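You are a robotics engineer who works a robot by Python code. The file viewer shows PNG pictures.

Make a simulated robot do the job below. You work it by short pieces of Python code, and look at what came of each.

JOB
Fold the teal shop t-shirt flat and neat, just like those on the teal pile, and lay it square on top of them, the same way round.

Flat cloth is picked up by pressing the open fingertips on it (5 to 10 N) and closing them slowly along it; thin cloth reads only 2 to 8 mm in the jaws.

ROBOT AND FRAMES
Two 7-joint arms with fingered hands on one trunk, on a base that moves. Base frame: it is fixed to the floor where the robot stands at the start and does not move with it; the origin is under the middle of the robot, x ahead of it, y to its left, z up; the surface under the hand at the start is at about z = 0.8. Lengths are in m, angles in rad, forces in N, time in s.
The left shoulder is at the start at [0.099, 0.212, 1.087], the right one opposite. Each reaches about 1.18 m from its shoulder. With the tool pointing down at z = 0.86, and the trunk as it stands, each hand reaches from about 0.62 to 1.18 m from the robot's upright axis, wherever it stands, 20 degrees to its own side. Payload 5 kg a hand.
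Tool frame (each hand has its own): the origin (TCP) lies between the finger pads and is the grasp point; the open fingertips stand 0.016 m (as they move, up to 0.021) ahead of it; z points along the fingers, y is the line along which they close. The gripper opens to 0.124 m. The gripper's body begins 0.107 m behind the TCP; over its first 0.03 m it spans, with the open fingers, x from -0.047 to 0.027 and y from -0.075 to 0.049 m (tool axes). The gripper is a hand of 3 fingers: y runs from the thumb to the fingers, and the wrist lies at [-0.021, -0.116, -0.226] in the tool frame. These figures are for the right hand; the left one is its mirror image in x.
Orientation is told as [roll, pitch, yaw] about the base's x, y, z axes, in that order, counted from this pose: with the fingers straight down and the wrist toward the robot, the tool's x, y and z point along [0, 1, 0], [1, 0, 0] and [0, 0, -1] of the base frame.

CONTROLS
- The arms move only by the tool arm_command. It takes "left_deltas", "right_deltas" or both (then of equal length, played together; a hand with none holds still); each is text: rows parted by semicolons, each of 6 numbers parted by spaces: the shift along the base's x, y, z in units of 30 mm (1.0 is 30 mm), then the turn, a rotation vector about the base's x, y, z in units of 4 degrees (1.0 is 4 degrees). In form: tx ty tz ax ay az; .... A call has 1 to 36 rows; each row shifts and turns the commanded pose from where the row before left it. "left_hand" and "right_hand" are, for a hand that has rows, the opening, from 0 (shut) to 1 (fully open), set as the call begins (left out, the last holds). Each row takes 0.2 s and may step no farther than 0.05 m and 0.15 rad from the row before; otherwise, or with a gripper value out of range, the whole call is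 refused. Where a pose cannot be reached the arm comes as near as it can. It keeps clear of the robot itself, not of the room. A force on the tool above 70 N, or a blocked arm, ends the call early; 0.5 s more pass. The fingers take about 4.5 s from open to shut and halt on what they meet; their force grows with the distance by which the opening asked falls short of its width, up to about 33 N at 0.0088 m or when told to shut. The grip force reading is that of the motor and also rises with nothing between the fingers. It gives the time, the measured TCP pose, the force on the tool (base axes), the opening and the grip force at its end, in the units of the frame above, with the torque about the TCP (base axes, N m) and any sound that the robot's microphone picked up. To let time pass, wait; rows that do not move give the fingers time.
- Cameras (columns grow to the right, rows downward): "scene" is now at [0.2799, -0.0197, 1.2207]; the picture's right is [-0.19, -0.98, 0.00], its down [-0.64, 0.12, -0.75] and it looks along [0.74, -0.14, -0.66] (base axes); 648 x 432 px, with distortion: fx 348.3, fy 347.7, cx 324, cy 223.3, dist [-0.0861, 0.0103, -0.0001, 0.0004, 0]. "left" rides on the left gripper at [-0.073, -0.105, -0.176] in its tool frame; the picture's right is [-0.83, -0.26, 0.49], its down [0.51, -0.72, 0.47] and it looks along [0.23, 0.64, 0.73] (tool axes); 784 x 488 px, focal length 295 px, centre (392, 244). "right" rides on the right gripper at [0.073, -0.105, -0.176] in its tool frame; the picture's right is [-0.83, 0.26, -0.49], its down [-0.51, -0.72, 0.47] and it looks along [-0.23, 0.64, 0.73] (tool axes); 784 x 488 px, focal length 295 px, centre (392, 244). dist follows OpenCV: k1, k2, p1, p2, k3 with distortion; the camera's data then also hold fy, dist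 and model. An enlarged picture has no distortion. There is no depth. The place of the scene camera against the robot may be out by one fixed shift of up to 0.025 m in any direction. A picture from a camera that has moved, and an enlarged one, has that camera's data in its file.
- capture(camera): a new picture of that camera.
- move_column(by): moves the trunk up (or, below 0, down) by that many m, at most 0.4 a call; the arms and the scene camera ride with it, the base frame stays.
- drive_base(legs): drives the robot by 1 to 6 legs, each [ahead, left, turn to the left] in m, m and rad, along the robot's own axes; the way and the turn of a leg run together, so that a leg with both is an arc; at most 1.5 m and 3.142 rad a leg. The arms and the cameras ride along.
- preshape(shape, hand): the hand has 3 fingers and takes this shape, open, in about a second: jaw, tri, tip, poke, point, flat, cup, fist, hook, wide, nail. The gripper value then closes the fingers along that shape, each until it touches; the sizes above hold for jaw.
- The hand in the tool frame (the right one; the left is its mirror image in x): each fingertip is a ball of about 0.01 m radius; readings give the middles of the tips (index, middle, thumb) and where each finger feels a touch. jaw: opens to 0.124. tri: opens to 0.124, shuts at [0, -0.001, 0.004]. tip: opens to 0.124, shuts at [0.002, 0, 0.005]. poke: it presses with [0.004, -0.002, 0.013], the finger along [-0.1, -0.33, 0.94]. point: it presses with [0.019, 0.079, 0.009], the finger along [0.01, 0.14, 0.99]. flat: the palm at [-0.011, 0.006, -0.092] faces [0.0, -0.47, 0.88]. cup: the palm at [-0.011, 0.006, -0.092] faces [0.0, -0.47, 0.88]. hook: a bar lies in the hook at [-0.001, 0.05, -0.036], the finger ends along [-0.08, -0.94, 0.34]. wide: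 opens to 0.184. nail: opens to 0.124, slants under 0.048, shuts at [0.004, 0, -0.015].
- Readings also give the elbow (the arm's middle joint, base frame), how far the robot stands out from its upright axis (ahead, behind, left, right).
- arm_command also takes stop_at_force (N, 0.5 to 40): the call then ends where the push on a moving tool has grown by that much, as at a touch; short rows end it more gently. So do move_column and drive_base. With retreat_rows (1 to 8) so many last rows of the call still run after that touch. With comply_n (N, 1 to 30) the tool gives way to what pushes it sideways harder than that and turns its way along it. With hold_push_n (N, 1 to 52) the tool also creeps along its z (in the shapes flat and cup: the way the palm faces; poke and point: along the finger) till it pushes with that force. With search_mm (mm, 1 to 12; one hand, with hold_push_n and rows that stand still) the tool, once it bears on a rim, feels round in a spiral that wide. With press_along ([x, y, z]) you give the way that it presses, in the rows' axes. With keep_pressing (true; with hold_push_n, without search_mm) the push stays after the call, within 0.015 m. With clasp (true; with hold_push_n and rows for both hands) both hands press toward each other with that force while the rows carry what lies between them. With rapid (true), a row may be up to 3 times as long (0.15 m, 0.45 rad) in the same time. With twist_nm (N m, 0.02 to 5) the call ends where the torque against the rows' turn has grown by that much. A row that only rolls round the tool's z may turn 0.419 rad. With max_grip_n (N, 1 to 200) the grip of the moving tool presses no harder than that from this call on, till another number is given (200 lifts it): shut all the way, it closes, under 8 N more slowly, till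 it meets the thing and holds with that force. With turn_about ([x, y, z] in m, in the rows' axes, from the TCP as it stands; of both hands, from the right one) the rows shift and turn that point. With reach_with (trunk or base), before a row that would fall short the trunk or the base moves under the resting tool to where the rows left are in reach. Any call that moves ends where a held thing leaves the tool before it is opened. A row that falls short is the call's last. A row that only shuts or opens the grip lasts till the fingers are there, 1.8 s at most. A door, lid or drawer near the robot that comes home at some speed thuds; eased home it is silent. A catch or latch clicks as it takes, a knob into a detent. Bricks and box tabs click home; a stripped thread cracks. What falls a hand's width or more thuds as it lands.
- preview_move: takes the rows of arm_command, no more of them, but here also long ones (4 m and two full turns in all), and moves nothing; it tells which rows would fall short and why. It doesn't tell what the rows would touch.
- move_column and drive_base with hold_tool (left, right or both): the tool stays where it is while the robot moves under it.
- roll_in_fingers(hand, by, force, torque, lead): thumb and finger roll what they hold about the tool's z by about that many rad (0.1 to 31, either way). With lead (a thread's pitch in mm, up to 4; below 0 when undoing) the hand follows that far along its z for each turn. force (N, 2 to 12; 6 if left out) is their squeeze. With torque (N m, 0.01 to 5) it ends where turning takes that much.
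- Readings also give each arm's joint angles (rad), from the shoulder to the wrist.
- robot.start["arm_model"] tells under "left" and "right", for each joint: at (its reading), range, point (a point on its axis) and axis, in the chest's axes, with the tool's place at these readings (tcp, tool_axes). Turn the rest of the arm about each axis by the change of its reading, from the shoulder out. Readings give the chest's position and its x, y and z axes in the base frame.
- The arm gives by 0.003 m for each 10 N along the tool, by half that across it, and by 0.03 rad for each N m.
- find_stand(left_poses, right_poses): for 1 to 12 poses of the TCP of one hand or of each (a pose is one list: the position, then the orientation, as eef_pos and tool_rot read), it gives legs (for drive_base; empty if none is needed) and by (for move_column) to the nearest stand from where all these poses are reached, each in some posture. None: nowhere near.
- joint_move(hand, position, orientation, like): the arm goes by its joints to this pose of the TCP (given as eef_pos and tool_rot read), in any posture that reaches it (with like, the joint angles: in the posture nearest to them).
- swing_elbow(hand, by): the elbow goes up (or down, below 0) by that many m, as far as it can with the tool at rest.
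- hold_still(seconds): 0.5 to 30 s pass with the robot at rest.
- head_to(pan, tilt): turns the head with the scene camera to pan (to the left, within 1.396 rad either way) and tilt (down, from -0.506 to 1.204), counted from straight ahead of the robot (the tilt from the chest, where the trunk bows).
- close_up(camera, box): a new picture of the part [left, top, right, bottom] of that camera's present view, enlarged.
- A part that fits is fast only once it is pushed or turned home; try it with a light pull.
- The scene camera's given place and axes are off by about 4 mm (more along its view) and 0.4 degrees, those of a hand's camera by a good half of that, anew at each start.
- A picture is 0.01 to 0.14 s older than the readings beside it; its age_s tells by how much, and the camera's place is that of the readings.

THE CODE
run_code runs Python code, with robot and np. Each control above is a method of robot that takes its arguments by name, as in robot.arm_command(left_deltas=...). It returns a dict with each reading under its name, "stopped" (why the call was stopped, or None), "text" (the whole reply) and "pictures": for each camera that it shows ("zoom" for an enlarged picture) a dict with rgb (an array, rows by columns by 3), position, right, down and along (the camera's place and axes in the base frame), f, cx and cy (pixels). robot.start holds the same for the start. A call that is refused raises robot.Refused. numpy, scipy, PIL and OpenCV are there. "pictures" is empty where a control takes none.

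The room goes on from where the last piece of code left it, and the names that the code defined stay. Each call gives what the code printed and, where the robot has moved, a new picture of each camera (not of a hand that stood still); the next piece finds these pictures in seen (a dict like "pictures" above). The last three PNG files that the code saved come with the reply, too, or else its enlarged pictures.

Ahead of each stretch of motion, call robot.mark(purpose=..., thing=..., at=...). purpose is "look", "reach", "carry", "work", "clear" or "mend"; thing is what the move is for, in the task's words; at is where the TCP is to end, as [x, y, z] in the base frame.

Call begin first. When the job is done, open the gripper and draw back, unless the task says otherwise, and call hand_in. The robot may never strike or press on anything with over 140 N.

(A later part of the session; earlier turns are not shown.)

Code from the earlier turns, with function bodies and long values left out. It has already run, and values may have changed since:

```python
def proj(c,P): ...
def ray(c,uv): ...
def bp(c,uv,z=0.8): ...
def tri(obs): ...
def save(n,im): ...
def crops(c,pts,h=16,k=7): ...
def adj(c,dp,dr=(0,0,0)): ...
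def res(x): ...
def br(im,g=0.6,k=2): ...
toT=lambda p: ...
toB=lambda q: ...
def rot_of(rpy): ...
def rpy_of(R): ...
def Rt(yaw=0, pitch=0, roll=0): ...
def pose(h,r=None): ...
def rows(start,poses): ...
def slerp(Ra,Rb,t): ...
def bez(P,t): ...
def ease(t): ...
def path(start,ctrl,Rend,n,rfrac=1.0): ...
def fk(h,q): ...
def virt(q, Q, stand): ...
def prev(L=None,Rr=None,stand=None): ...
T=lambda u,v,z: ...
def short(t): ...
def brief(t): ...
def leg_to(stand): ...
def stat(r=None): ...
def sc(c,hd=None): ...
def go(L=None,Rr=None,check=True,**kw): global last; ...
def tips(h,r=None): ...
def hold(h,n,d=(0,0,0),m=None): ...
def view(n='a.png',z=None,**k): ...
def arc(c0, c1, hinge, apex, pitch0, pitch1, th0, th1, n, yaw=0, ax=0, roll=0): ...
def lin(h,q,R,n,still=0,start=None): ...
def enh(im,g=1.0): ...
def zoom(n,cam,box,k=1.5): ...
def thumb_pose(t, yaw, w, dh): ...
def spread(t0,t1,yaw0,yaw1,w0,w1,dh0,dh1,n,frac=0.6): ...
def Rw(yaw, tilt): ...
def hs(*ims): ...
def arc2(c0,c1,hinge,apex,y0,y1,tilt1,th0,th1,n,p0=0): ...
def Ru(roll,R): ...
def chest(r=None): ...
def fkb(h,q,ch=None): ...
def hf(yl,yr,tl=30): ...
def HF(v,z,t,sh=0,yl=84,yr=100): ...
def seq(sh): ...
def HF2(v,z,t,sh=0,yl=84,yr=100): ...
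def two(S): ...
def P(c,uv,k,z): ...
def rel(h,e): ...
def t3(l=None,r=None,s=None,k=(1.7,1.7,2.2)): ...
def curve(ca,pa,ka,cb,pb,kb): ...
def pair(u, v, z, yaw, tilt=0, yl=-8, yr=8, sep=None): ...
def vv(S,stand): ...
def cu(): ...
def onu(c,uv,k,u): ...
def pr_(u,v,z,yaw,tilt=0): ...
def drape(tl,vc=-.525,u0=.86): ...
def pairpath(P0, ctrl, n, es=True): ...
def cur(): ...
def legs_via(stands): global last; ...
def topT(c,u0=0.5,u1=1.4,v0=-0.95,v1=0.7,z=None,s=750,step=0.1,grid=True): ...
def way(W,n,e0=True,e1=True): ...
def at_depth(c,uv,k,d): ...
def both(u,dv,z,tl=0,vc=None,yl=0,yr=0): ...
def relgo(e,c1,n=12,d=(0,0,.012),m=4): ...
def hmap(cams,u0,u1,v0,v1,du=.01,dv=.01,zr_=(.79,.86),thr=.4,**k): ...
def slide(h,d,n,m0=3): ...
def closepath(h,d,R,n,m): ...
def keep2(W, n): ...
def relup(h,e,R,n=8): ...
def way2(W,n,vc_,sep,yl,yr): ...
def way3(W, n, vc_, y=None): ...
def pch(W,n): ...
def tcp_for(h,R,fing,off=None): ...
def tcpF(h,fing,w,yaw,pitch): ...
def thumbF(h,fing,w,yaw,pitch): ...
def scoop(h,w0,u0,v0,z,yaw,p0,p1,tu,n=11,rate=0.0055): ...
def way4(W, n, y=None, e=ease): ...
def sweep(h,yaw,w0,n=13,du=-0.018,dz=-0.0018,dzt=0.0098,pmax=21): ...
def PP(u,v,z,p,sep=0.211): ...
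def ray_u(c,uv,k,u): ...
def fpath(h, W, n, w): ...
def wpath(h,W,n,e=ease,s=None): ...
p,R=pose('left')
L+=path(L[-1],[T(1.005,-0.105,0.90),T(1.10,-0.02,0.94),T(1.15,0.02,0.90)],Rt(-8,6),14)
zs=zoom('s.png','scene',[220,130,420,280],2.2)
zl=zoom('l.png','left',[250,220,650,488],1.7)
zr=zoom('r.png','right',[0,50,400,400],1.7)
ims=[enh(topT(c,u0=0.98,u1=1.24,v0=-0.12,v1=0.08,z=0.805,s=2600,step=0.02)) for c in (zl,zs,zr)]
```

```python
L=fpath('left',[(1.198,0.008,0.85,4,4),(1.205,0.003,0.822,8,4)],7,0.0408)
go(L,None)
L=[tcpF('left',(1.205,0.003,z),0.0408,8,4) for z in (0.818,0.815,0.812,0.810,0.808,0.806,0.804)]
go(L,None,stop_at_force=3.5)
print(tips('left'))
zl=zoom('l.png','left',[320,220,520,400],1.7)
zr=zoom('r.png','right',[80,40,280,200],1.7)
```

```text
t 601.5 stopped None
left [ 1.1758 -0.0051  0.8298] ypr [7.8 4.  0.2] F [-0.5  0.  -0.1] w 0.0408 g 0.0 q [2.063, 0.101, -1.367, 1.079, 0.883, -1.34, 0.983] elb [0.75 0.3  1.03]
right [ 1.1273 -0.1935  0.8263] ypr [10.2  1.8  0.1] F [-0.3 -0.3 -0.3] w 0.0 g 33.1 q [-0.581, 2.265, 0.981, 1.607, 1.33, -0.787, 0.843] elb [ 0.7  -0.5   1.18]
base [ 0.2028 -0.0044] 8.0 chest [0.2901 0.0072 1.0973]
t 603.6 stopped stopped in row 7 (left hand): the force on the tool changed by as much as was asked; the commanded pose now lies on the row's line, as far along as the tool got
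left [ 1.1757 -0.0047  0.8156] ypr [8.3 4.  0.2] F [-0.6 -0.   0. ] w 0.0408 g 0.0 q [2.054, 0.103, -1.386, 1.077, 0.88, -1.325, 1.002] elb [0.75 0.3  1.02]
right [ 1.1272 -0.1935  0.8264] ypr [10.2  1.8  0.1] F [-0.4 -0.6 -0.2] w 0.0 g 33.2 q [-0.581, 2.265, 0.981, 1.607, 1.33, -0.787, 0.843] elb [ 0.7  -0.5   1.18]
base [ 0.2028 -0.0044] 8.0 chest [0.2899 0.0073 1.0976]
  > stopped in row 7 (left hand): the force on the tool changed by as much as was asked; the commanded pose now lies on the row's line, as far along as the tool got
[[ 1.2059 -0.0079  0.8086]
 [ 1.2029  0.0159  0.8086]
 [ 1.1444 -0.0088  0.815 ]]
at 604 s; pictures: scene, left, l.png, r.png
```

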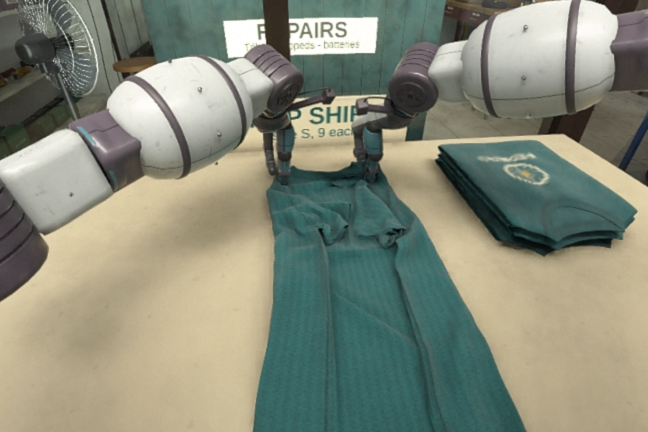

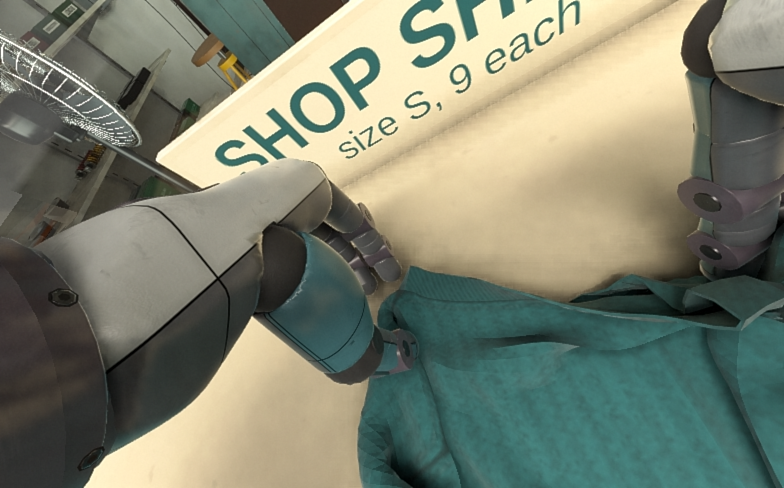

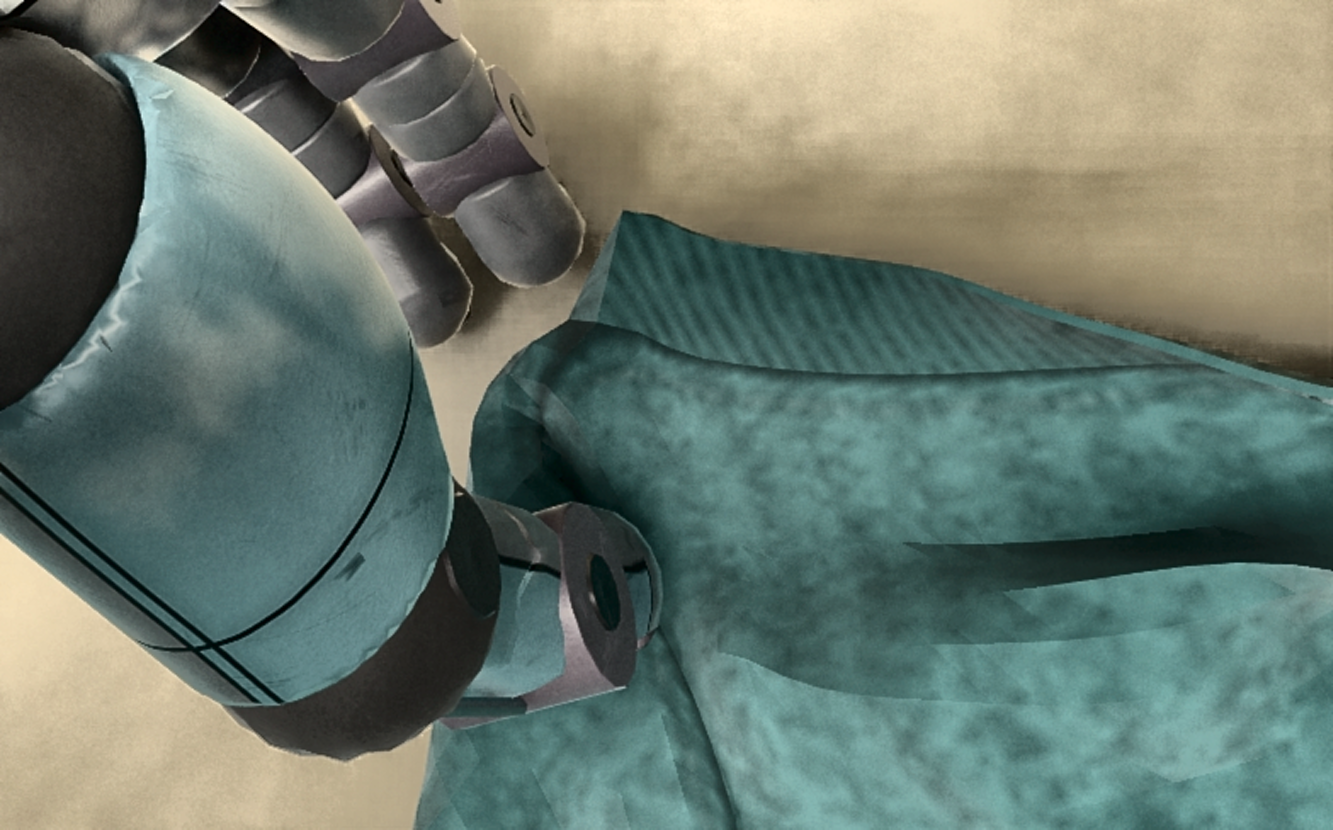

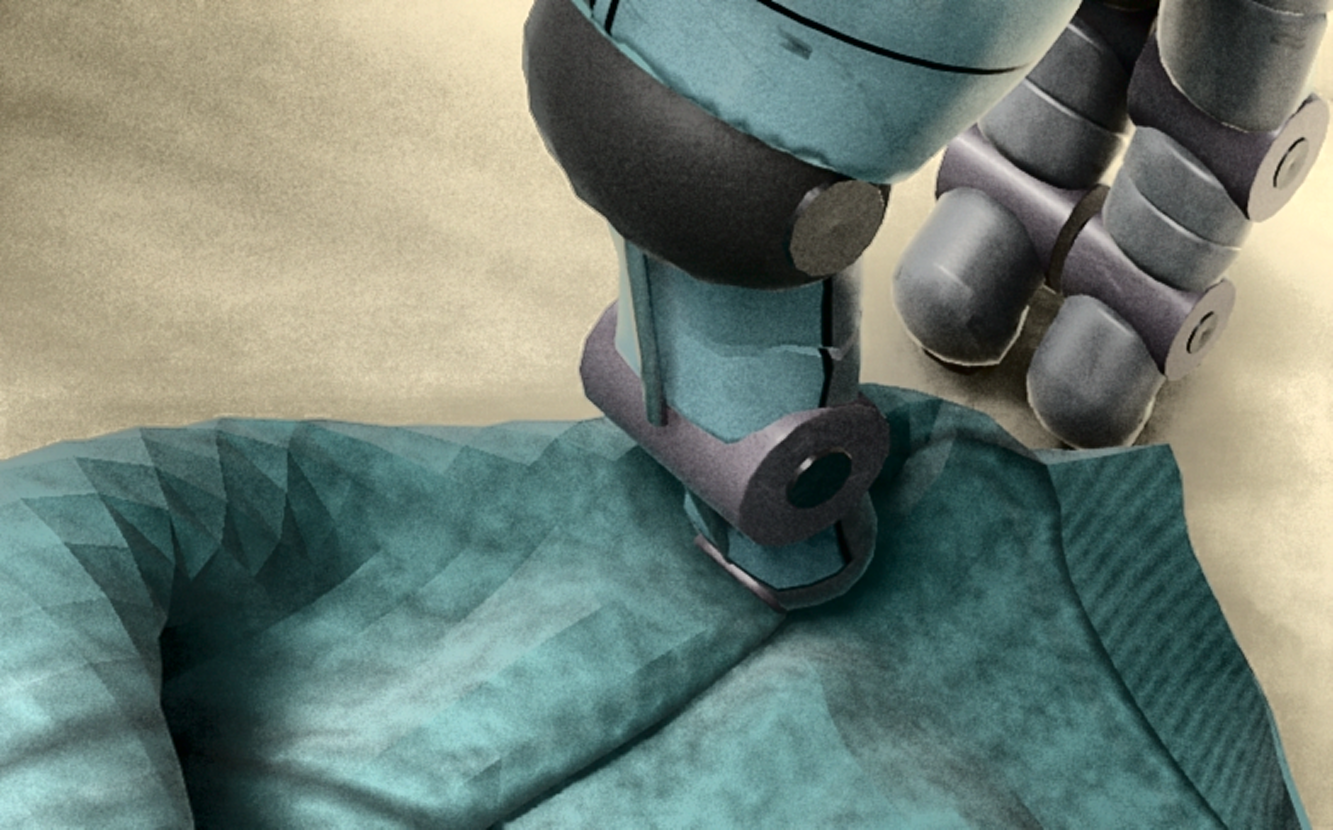

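```python
L=sweep('left',8,0.0408,n=13,du=-0.019,dz=-0.001,dzt=0.0042,pmax=12)
go(L,None,left_hand=0,hold_push_n=5,press_along=[0,0,-1])
print(tips('left'))
zl=zoom('l.png','left',[320,220,520,400],1.7)
zr=zoom('r.png','right',[80,40,280,200],1.7)
```

```text
t 606.3 stopped None
left [ 1.1564 -0.0055  0.8146] ypr [ 7.9 11.1 -0.5] F [-0.2 -1.6  4.9] w 0.0 g 32.4 q [2.049, 0.091, -1.346, 1.037, 0.976, -1.391, 0.935] elb [0.75 0.29 1.02]
right [ 1.1269 -0.1939  0.8268] ypr [10.2  1.8  0.1] F [-0.2 -0.5 -0.3] w 0.0 g 32.3 q [-0.581, 2.265, 0.981, 1.607, 1.33, -0.785, 0.843] elb [ 0.7  -0.5   1.18]
base [ 0.2028 -0.0044] 8.0 chest [0.2893 0.0072 1.0977]
  > left_touch: [[-0.0117, 0.0086, 0.0155], -, -]
[[ 1.1611 -0.0134  0.8082]
 [ 1.1535  0.0115  0.812 ]
 [ 1.1436 -0.0064  0.8128]]
at 606 s; pictures: scene, left, l.png, r.png
```

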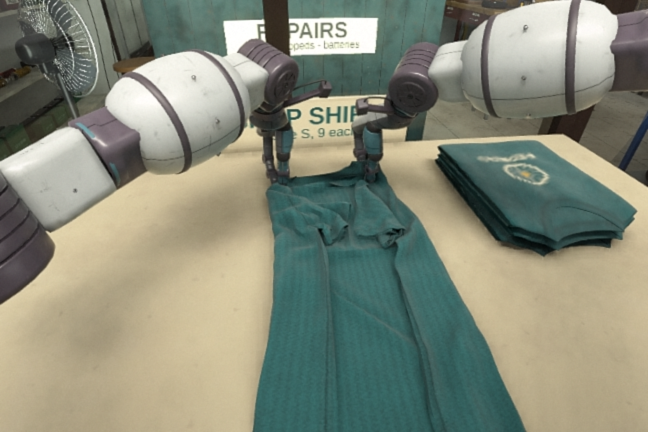

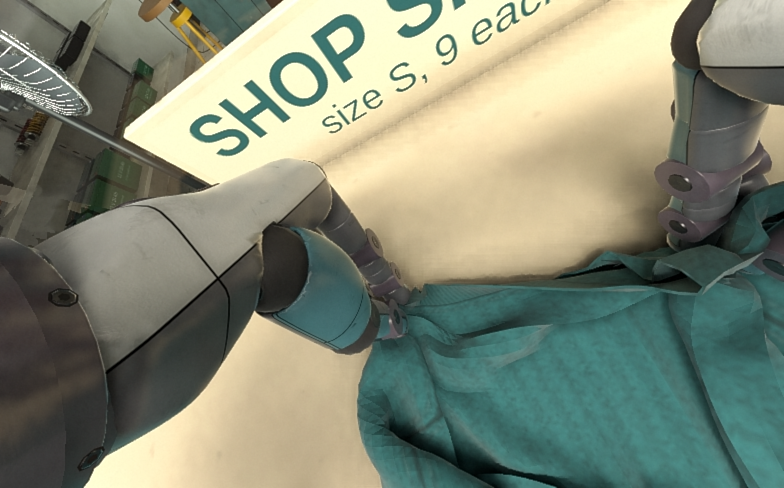

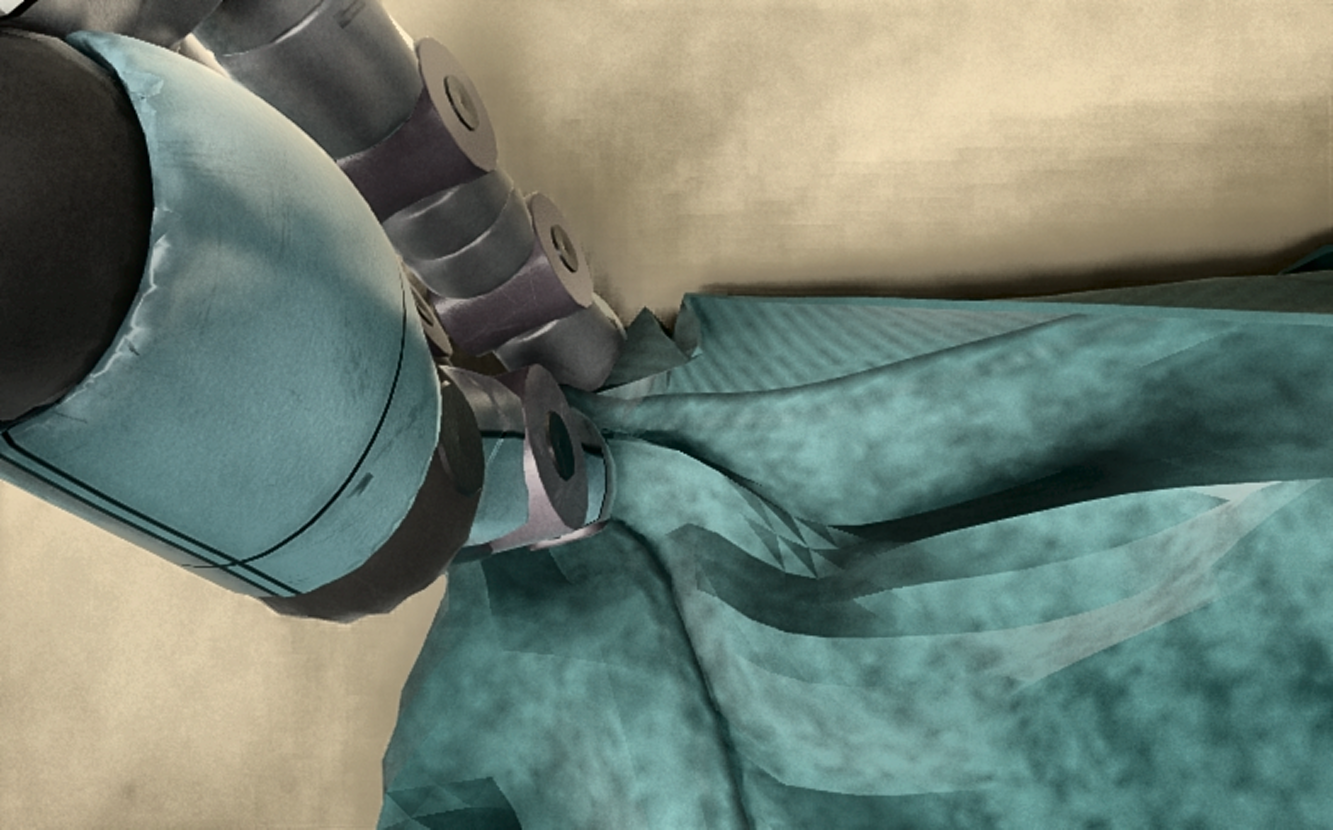

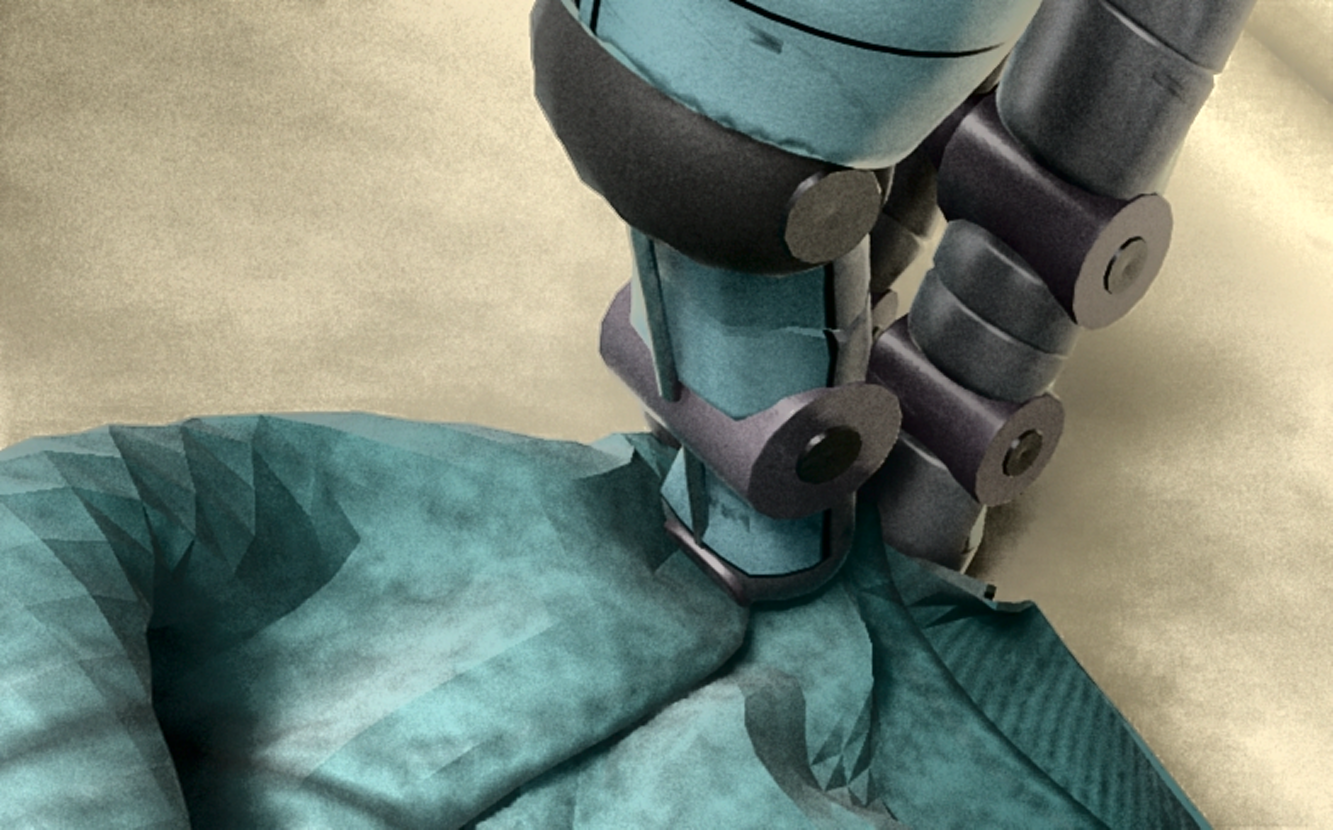

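```python
robot.mark(purpose='work',thing='teal t-shirt: fold the shoulder half over the hem half',at=list(map(float,T(0.50,0.01,0.825))))
Rr,s=wpath('right',[(1.115,-0.194,0.86,9,0),(1.07,-0.195,0.915,7,-4),(1.025,-0.196,0.935,5,-8)],10)
L,_=wpath('left',[(1.138,-0.002,0.858,6,6),(1.088,0.004,0.922,2,-1),(1.025,0.008,0.945,-3,-8)],10,s=s)
go(L,Rr)
zs=zoom('s.png','scene',[200,110,460,330],2.2)
```

```text
t 608.8 stopped None
left [1.0247 0.0082 0.9415] ypr [-2.7 -7.8  0.2] F [-0.8 -1.  -0.1] w 0.0 g 32.9 q [2.105, 0.393, -1.321, 1.784, 0.81, -1.477, 1.138] elb [0.71 0.43 1.05]
right [ 1.0252 -0.1959  0.9345] ypr [ 5.1 -7.9  0. ] F [-0.3  0.3 -1.1] w 0.0 g 32.8 q [-0.367, 2.059, 0.993, 2.021, 1.059, -0.988, 1.175] elb [ 0.61 -0.57  1.21]
base [ 0.2028 -0.0043] 8.0 chest [0.2898 0.0069 1.0988]
at 609 s; pictures: scene, right, left, s.png
```

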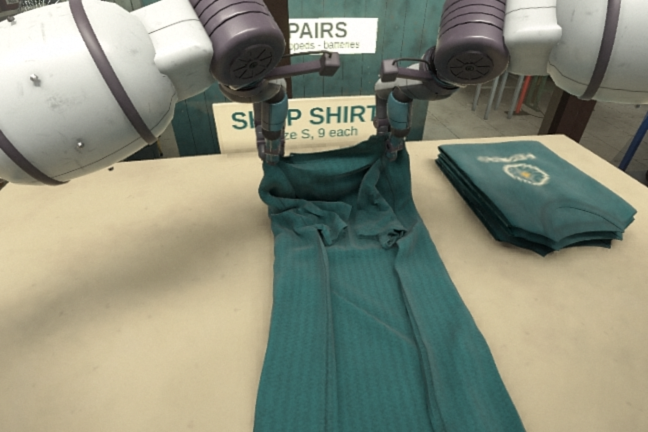

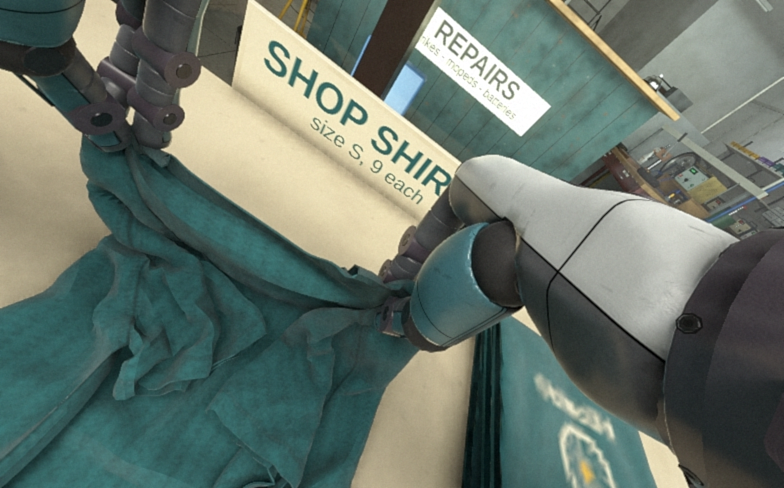

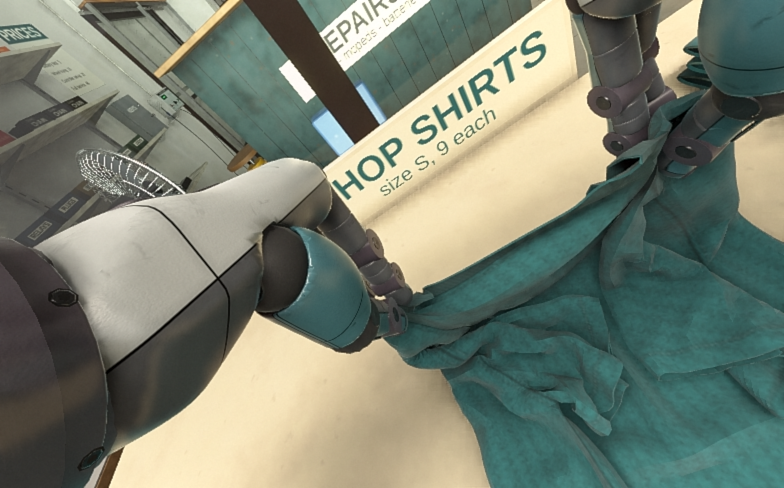

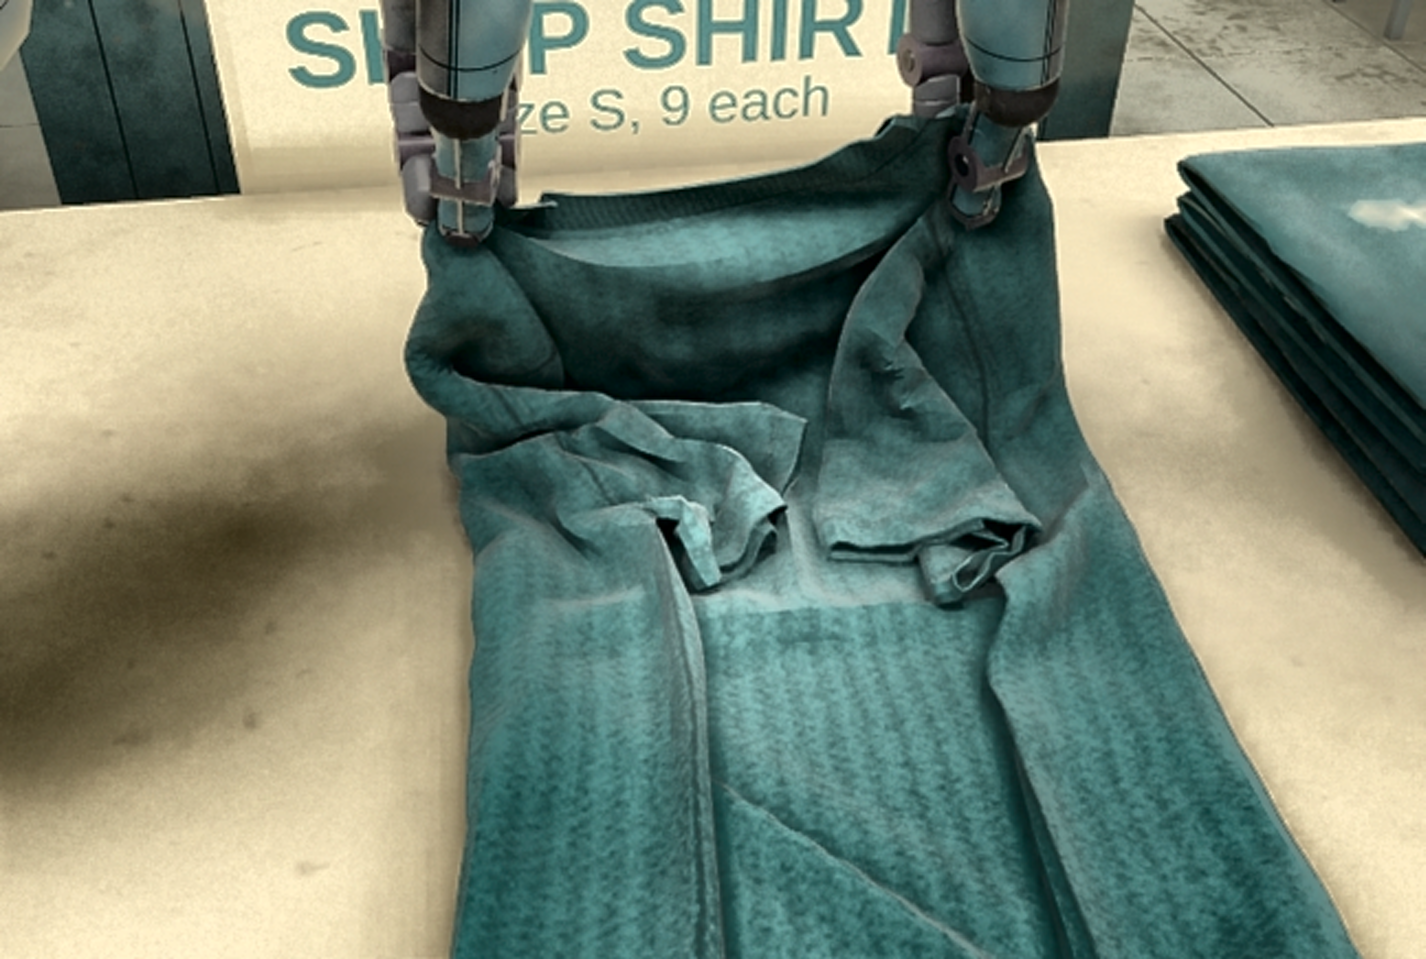

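```python
last=robot.drive_base(legs=[leg_to((-0.162,-0.004,8))]);stat()
zs=zoom('s.png','scene',[220,100,450,300],2.2)
```

```text
t 615.8 stopped None
left [0.6612 0.0088 0.9408] ypr [-3.  -7.6  0.2] F [-0.   0.3  0. ] w 0.0 g 33.2 q [2.107, 0.391, -1.319, 1.782, 0.812, -1.477, 1.134] elb [0.34 0.43 1.05]
right [ 0.6611 -0.1949  0.933 ] ypr [ 5.1 -7.7  0. ] F [ 0.3  0.3 -1.1] w 0.0 g 32.9 q [-0.367, 2.061, 0.993, 2.019, 1.061, -0.988, 1.173] elb [ 0.24 -0.57  1.21]
base [-0.1569 -0.0001] 7.7 chest [-0.074   0.0095  1.0985]
at 616 s; pictures: scene, right, left, s.png
```

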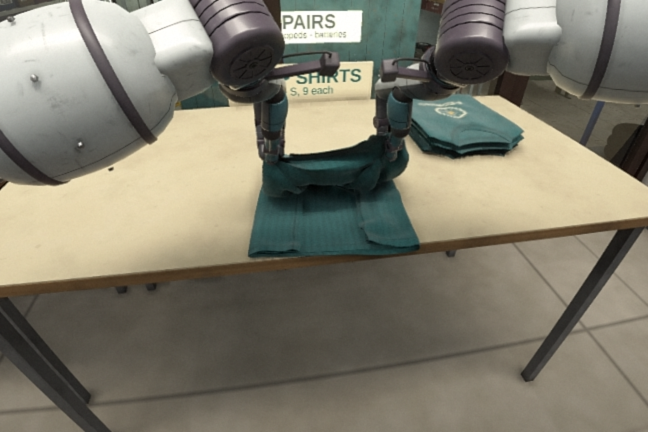

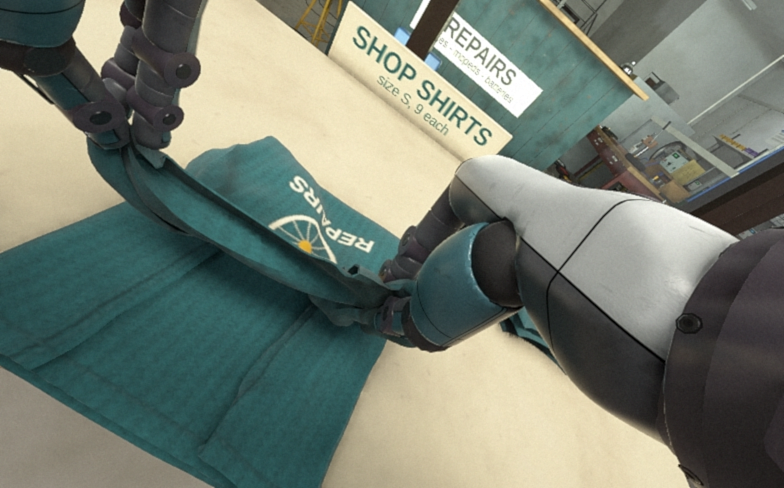

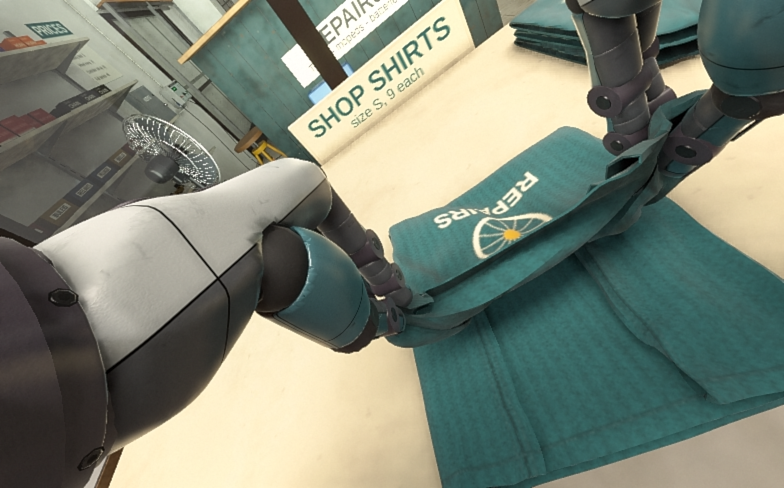

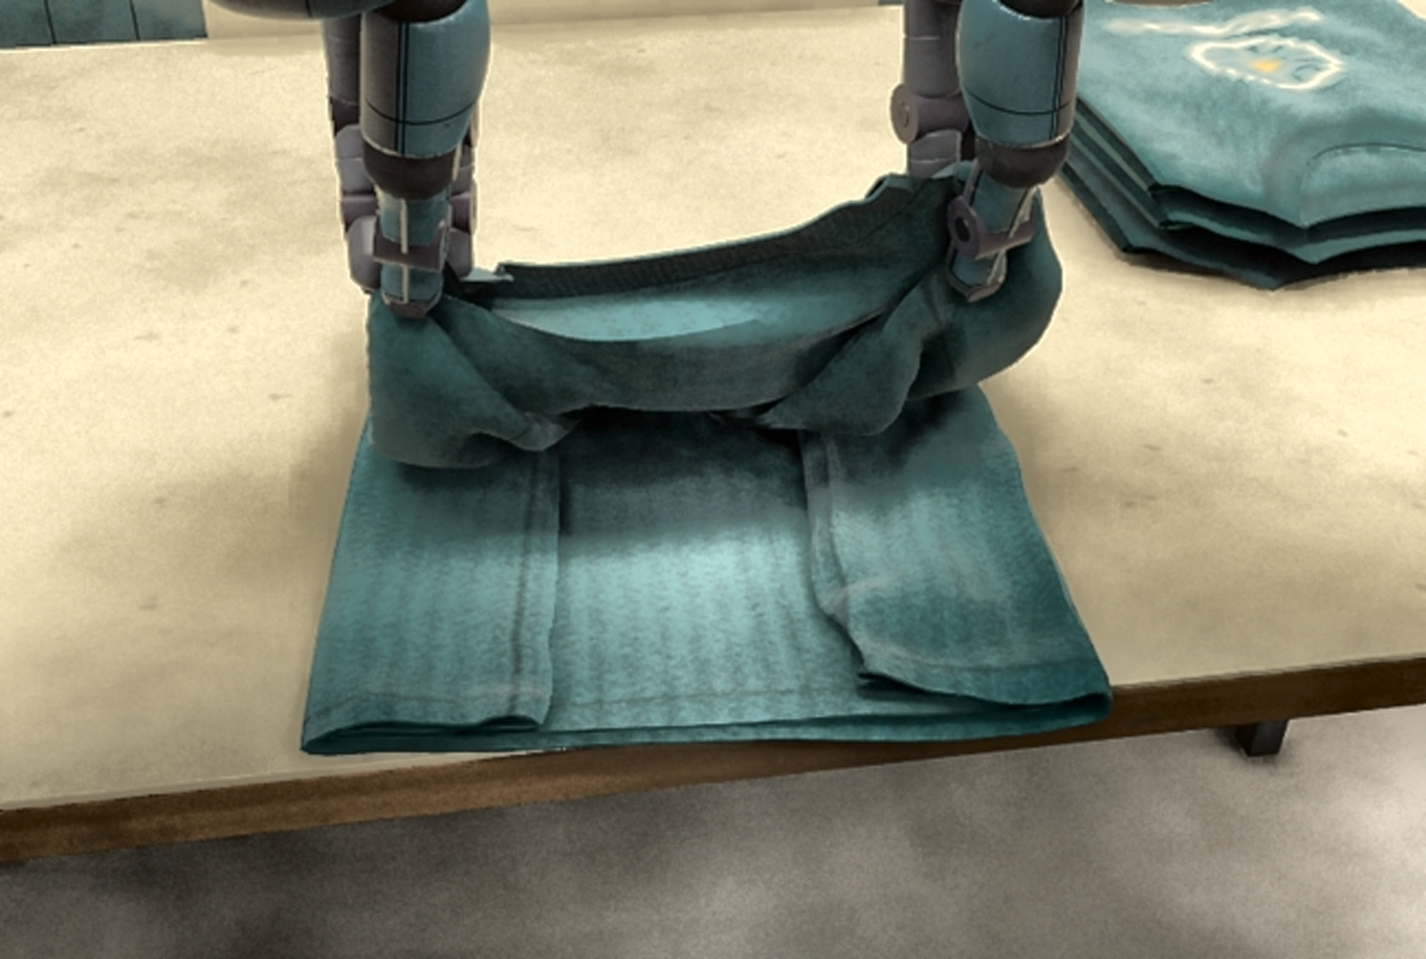

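```python
Rr,s=wpath('right',[(0.60,-0.186,0.885,2,-15),(0.555,-0.179,0.848,-1,-20),(0.528,-0.176,0.832,-2,-22)],11)
L,_=wpath('left',[(0.598,0.020,0.888,-7,-15),(0.553,0.027,0.848,-10,-20),(0.525,0.030,0.830,-11,-22)],11,s=s)
go(L,Rr)
zs=zoom('s.png','scene',[230,140,430,290],2.2)
zl=zoom('l.png','left',[340,40,780,400],1.7)
zr=zoom('r.png','right',[0,40,450,410],1.7)
```

```text
t 623.3 stopped None
left [0.5231 0.0299 0.8307] ypr [-11.  -21.9  -0.1] F [-0.6 -1.4  0.1] w 0.0 g 33.0 q [1.878, 0.625, -1.461, 2.265, 0.326, -1.381, 1.332] elb [0.26 0.52 0.96]
right [ 0.5269 -0.1762  0.8336] ypr [ -2.1 -21.8   0. ] F [-0.2  1.  -1.1] w 0.0 g 32.7 q [-0.569, 1.967, 0.897, 2.463, 0.326, -1.3, 1.778] elb [ 0.23 -0.6   1.14]
base [-0.1569 -0.0001] 7.7 chest [-0.0754  0.0098  1.0986]
at 626 s; pictures: scene, right, left, s.png, l.png, r.png
```

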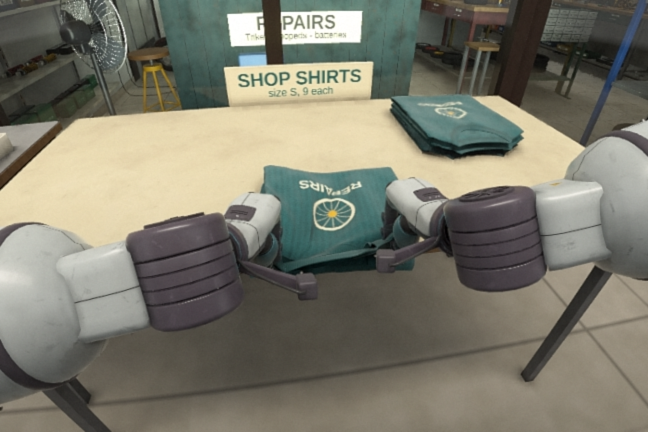

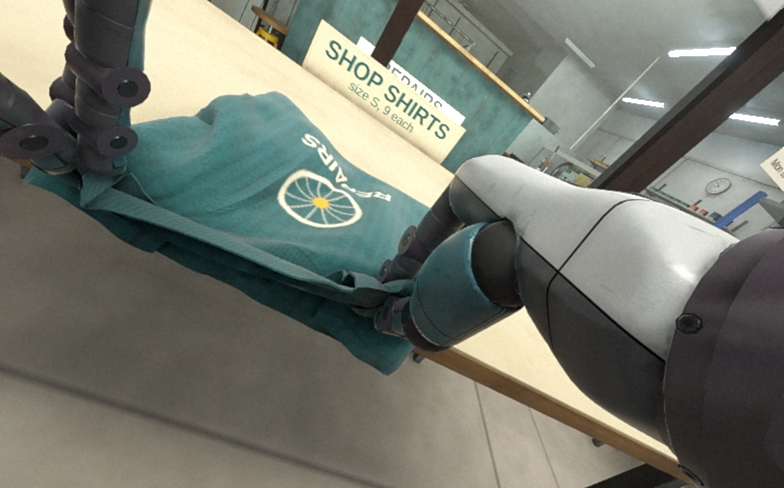

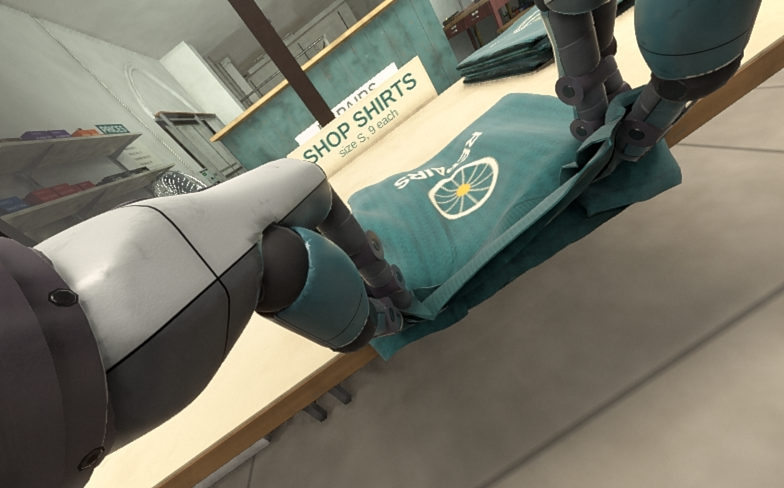

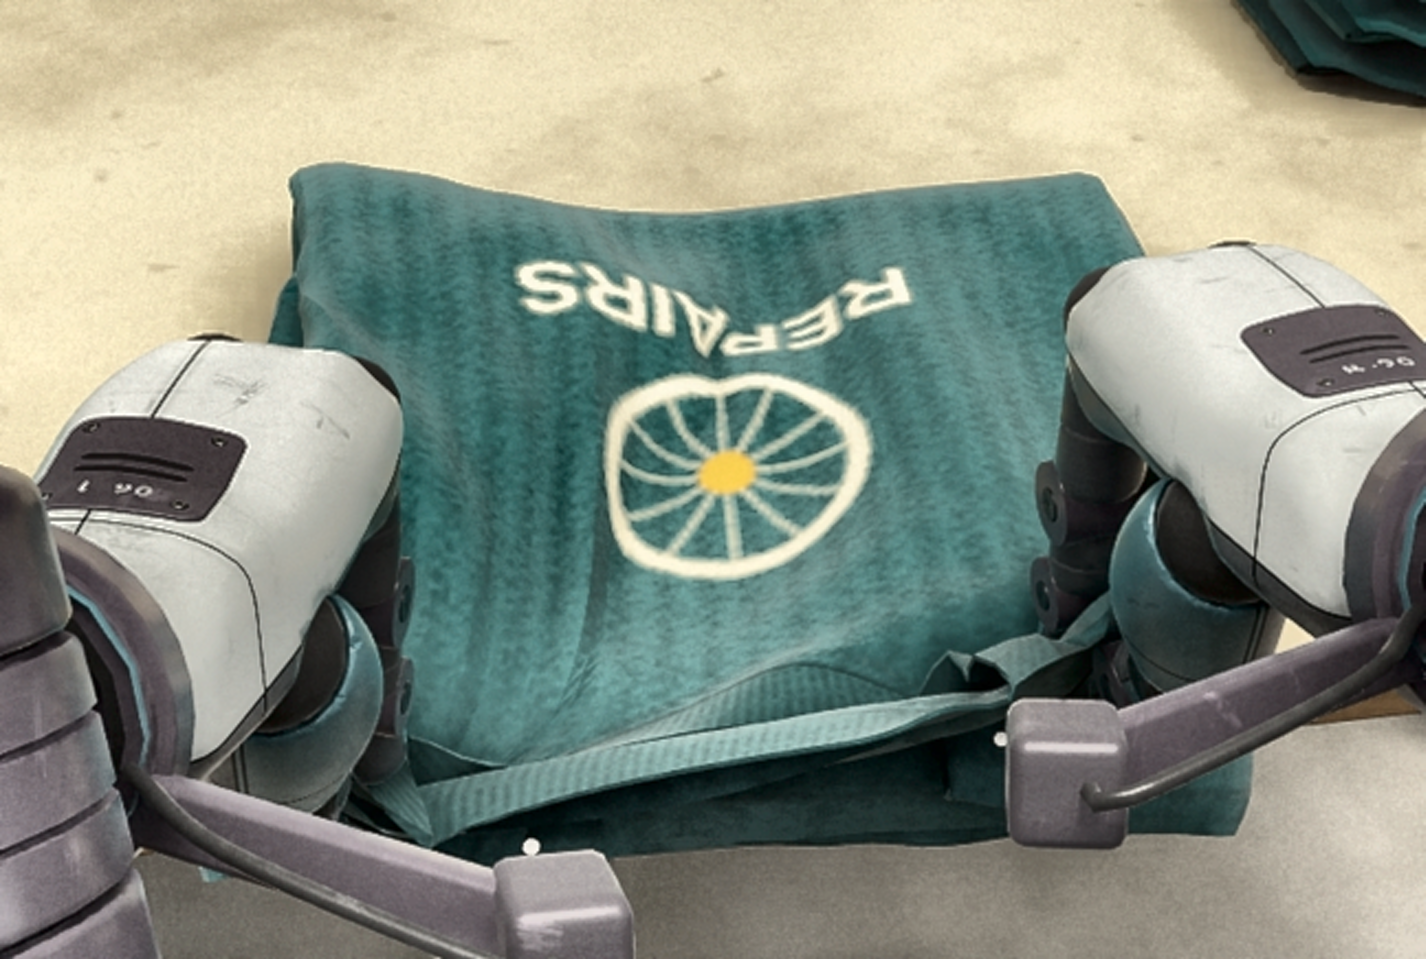

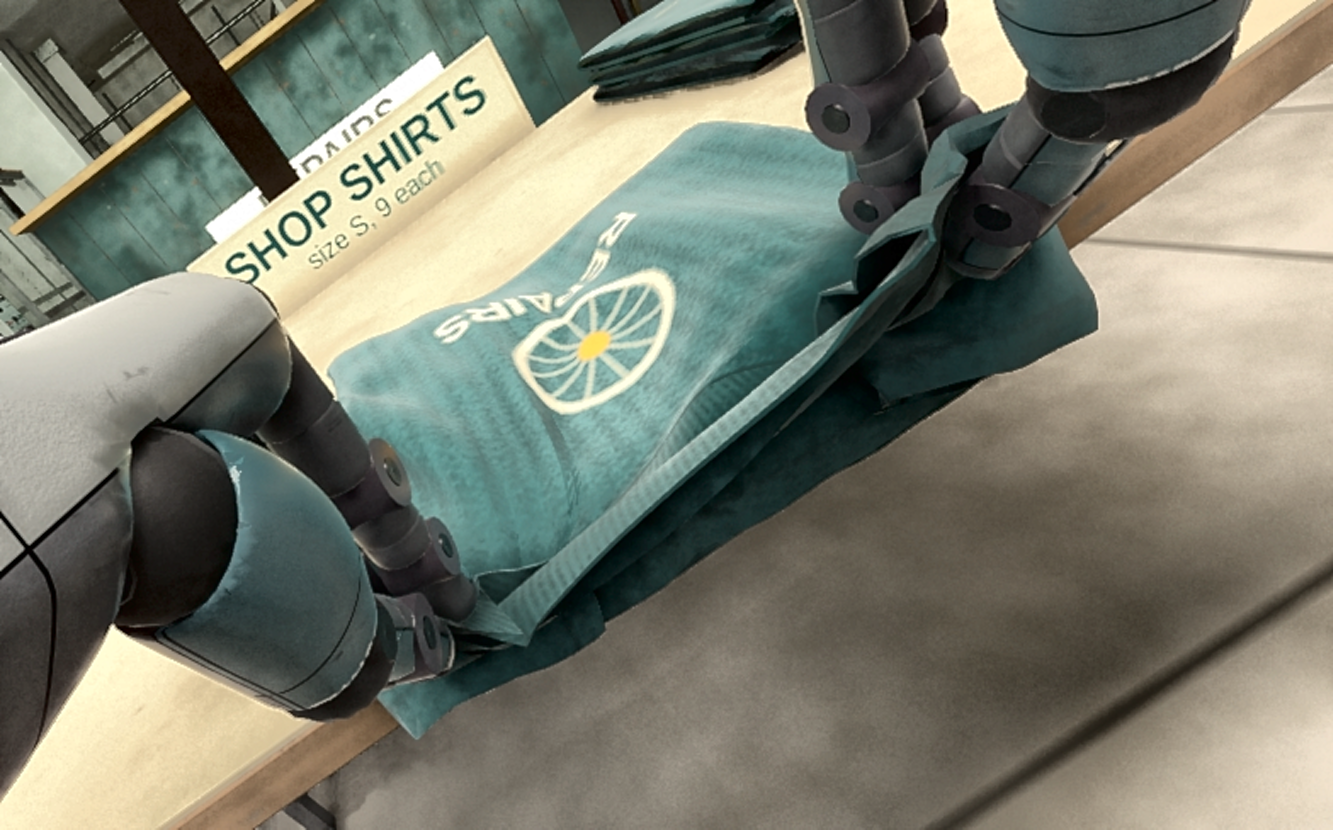

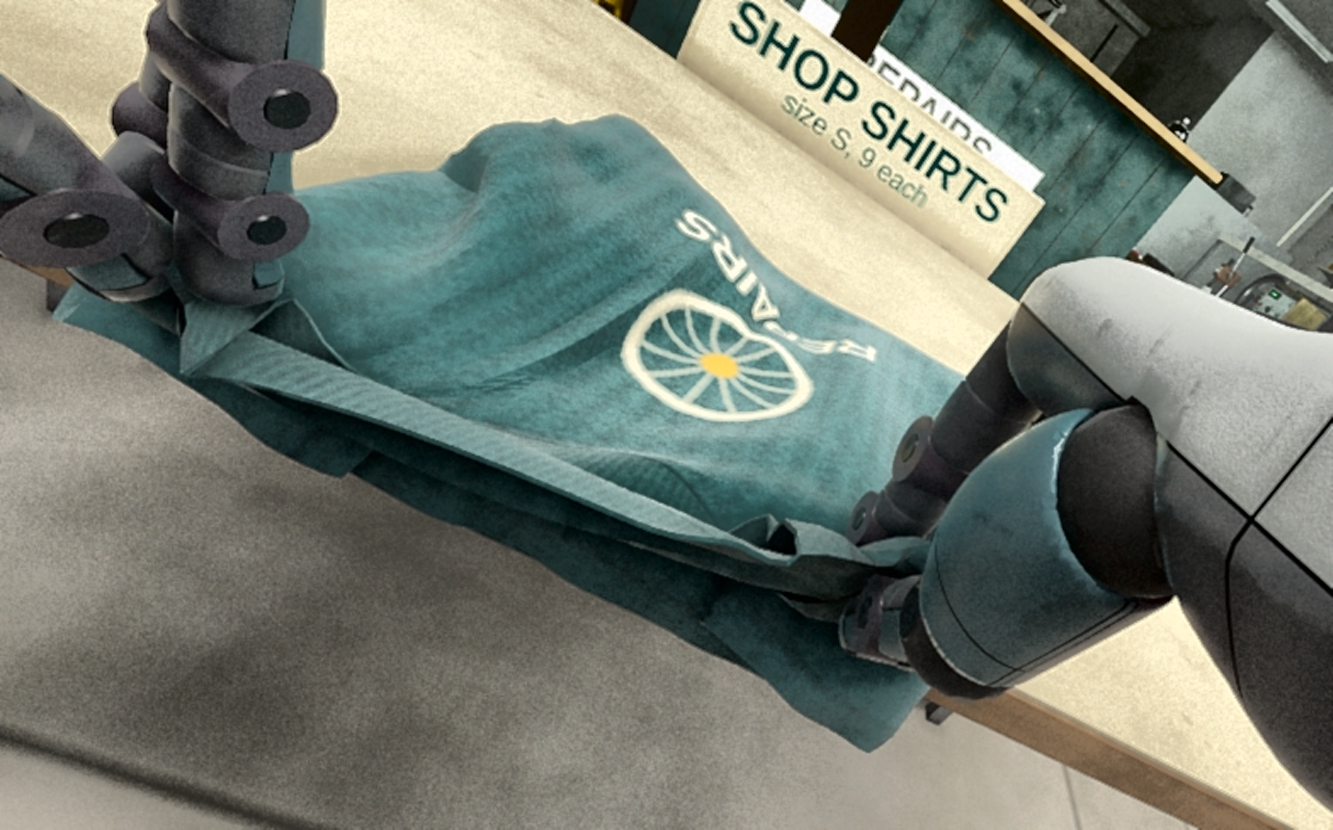

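```python
print('fold R',t3((705,122),None,(1085,175)))
print('fold L',t3((335,358),(618,116),(312,166)))
print('hub',t3((593,346),(720,366),(727,472)))
print('R letter',t3((622,212),(875,358),(895,268)))
print('S letter',t3((437,335),(680,222),(517,270)))
print('L tip',t3((527,645),(183,374),(430,843)))
print('R tip',t3((933,235),(793,560),(1013,682)))
print('hem R',t3((1097,328),(868,750),(1235,833)))
print('hem L',t3((415,738),(55,318),(205,878)))
print('hem flapL',t3((605,628),(340,475),None))
print('L lump',t3(None,(510,124),(298,270)))
view('a.png',u0=0.45,u1=1.0,v0=-0.3,v1=0.2,s=1800,z=0.82)
```

```text
fold R (array([ 0.7687, -0.2427,  0.8318]), array([0.0041, 0.0041]))
fold L (array([0.8015, 0.0257, 0.842 ]), array([0.0019, 0.0015, 0.0012]))
hub (array([ 0.6636, -0.0945,  0.8017]), array([0.0017, 0.0023, 0.0024]))
R letter (array([ 0.7414, -0.1679,  0.8219]), array([0.0023, 0.0036, 0.0029]))
S letter (array([ 0.748 , -0.0378,  0.8272]), array([0.0024, 0.0023, 0.0001]))
L tip (array([0.5079, 0.0092, 0.8092]), array([0.0012, 0.0004, 0.0009]))
R tip (array([ 0.4961, -0.1349,  0.8533]), array([0.0004, 0.0015, 0.0016]))
hem R (array([ 0.5414, -0.2254,  0.7444]), array([0.0009, 0.002 , 0.0024]))
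hem L (array([0.5436, 0.0698, 0.77  ]), array([0.0019, 0.0006, 0.0014]))
hem flapL (array([ 0.54  , -0.0129,  0.7651]), array([0.0006, 0.0006]))
L lump (array([0.716 , 0.0375, 0.8413]), array([0.0108, 0.0108]))
at 626 s; pictures: a.png
```

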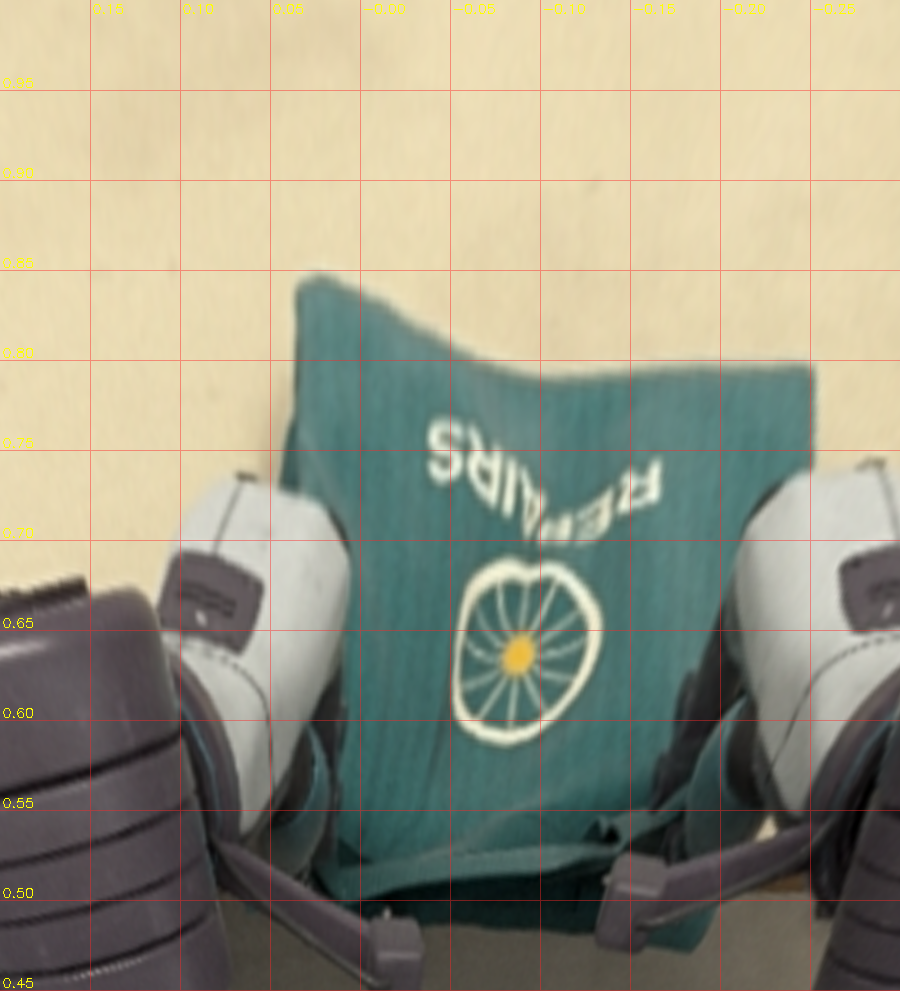

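```python
zp=zoom('s.png','scene',[380,85,540,170],2.2)
save('a.png',enh(topT(zp,u0=0.78,u1=1.28,v0=-0.72,v1=-0.32,z=0.85,s=1800,step=0.05)))
```

```text
at 626 s; pictures: s.png, a.png
```

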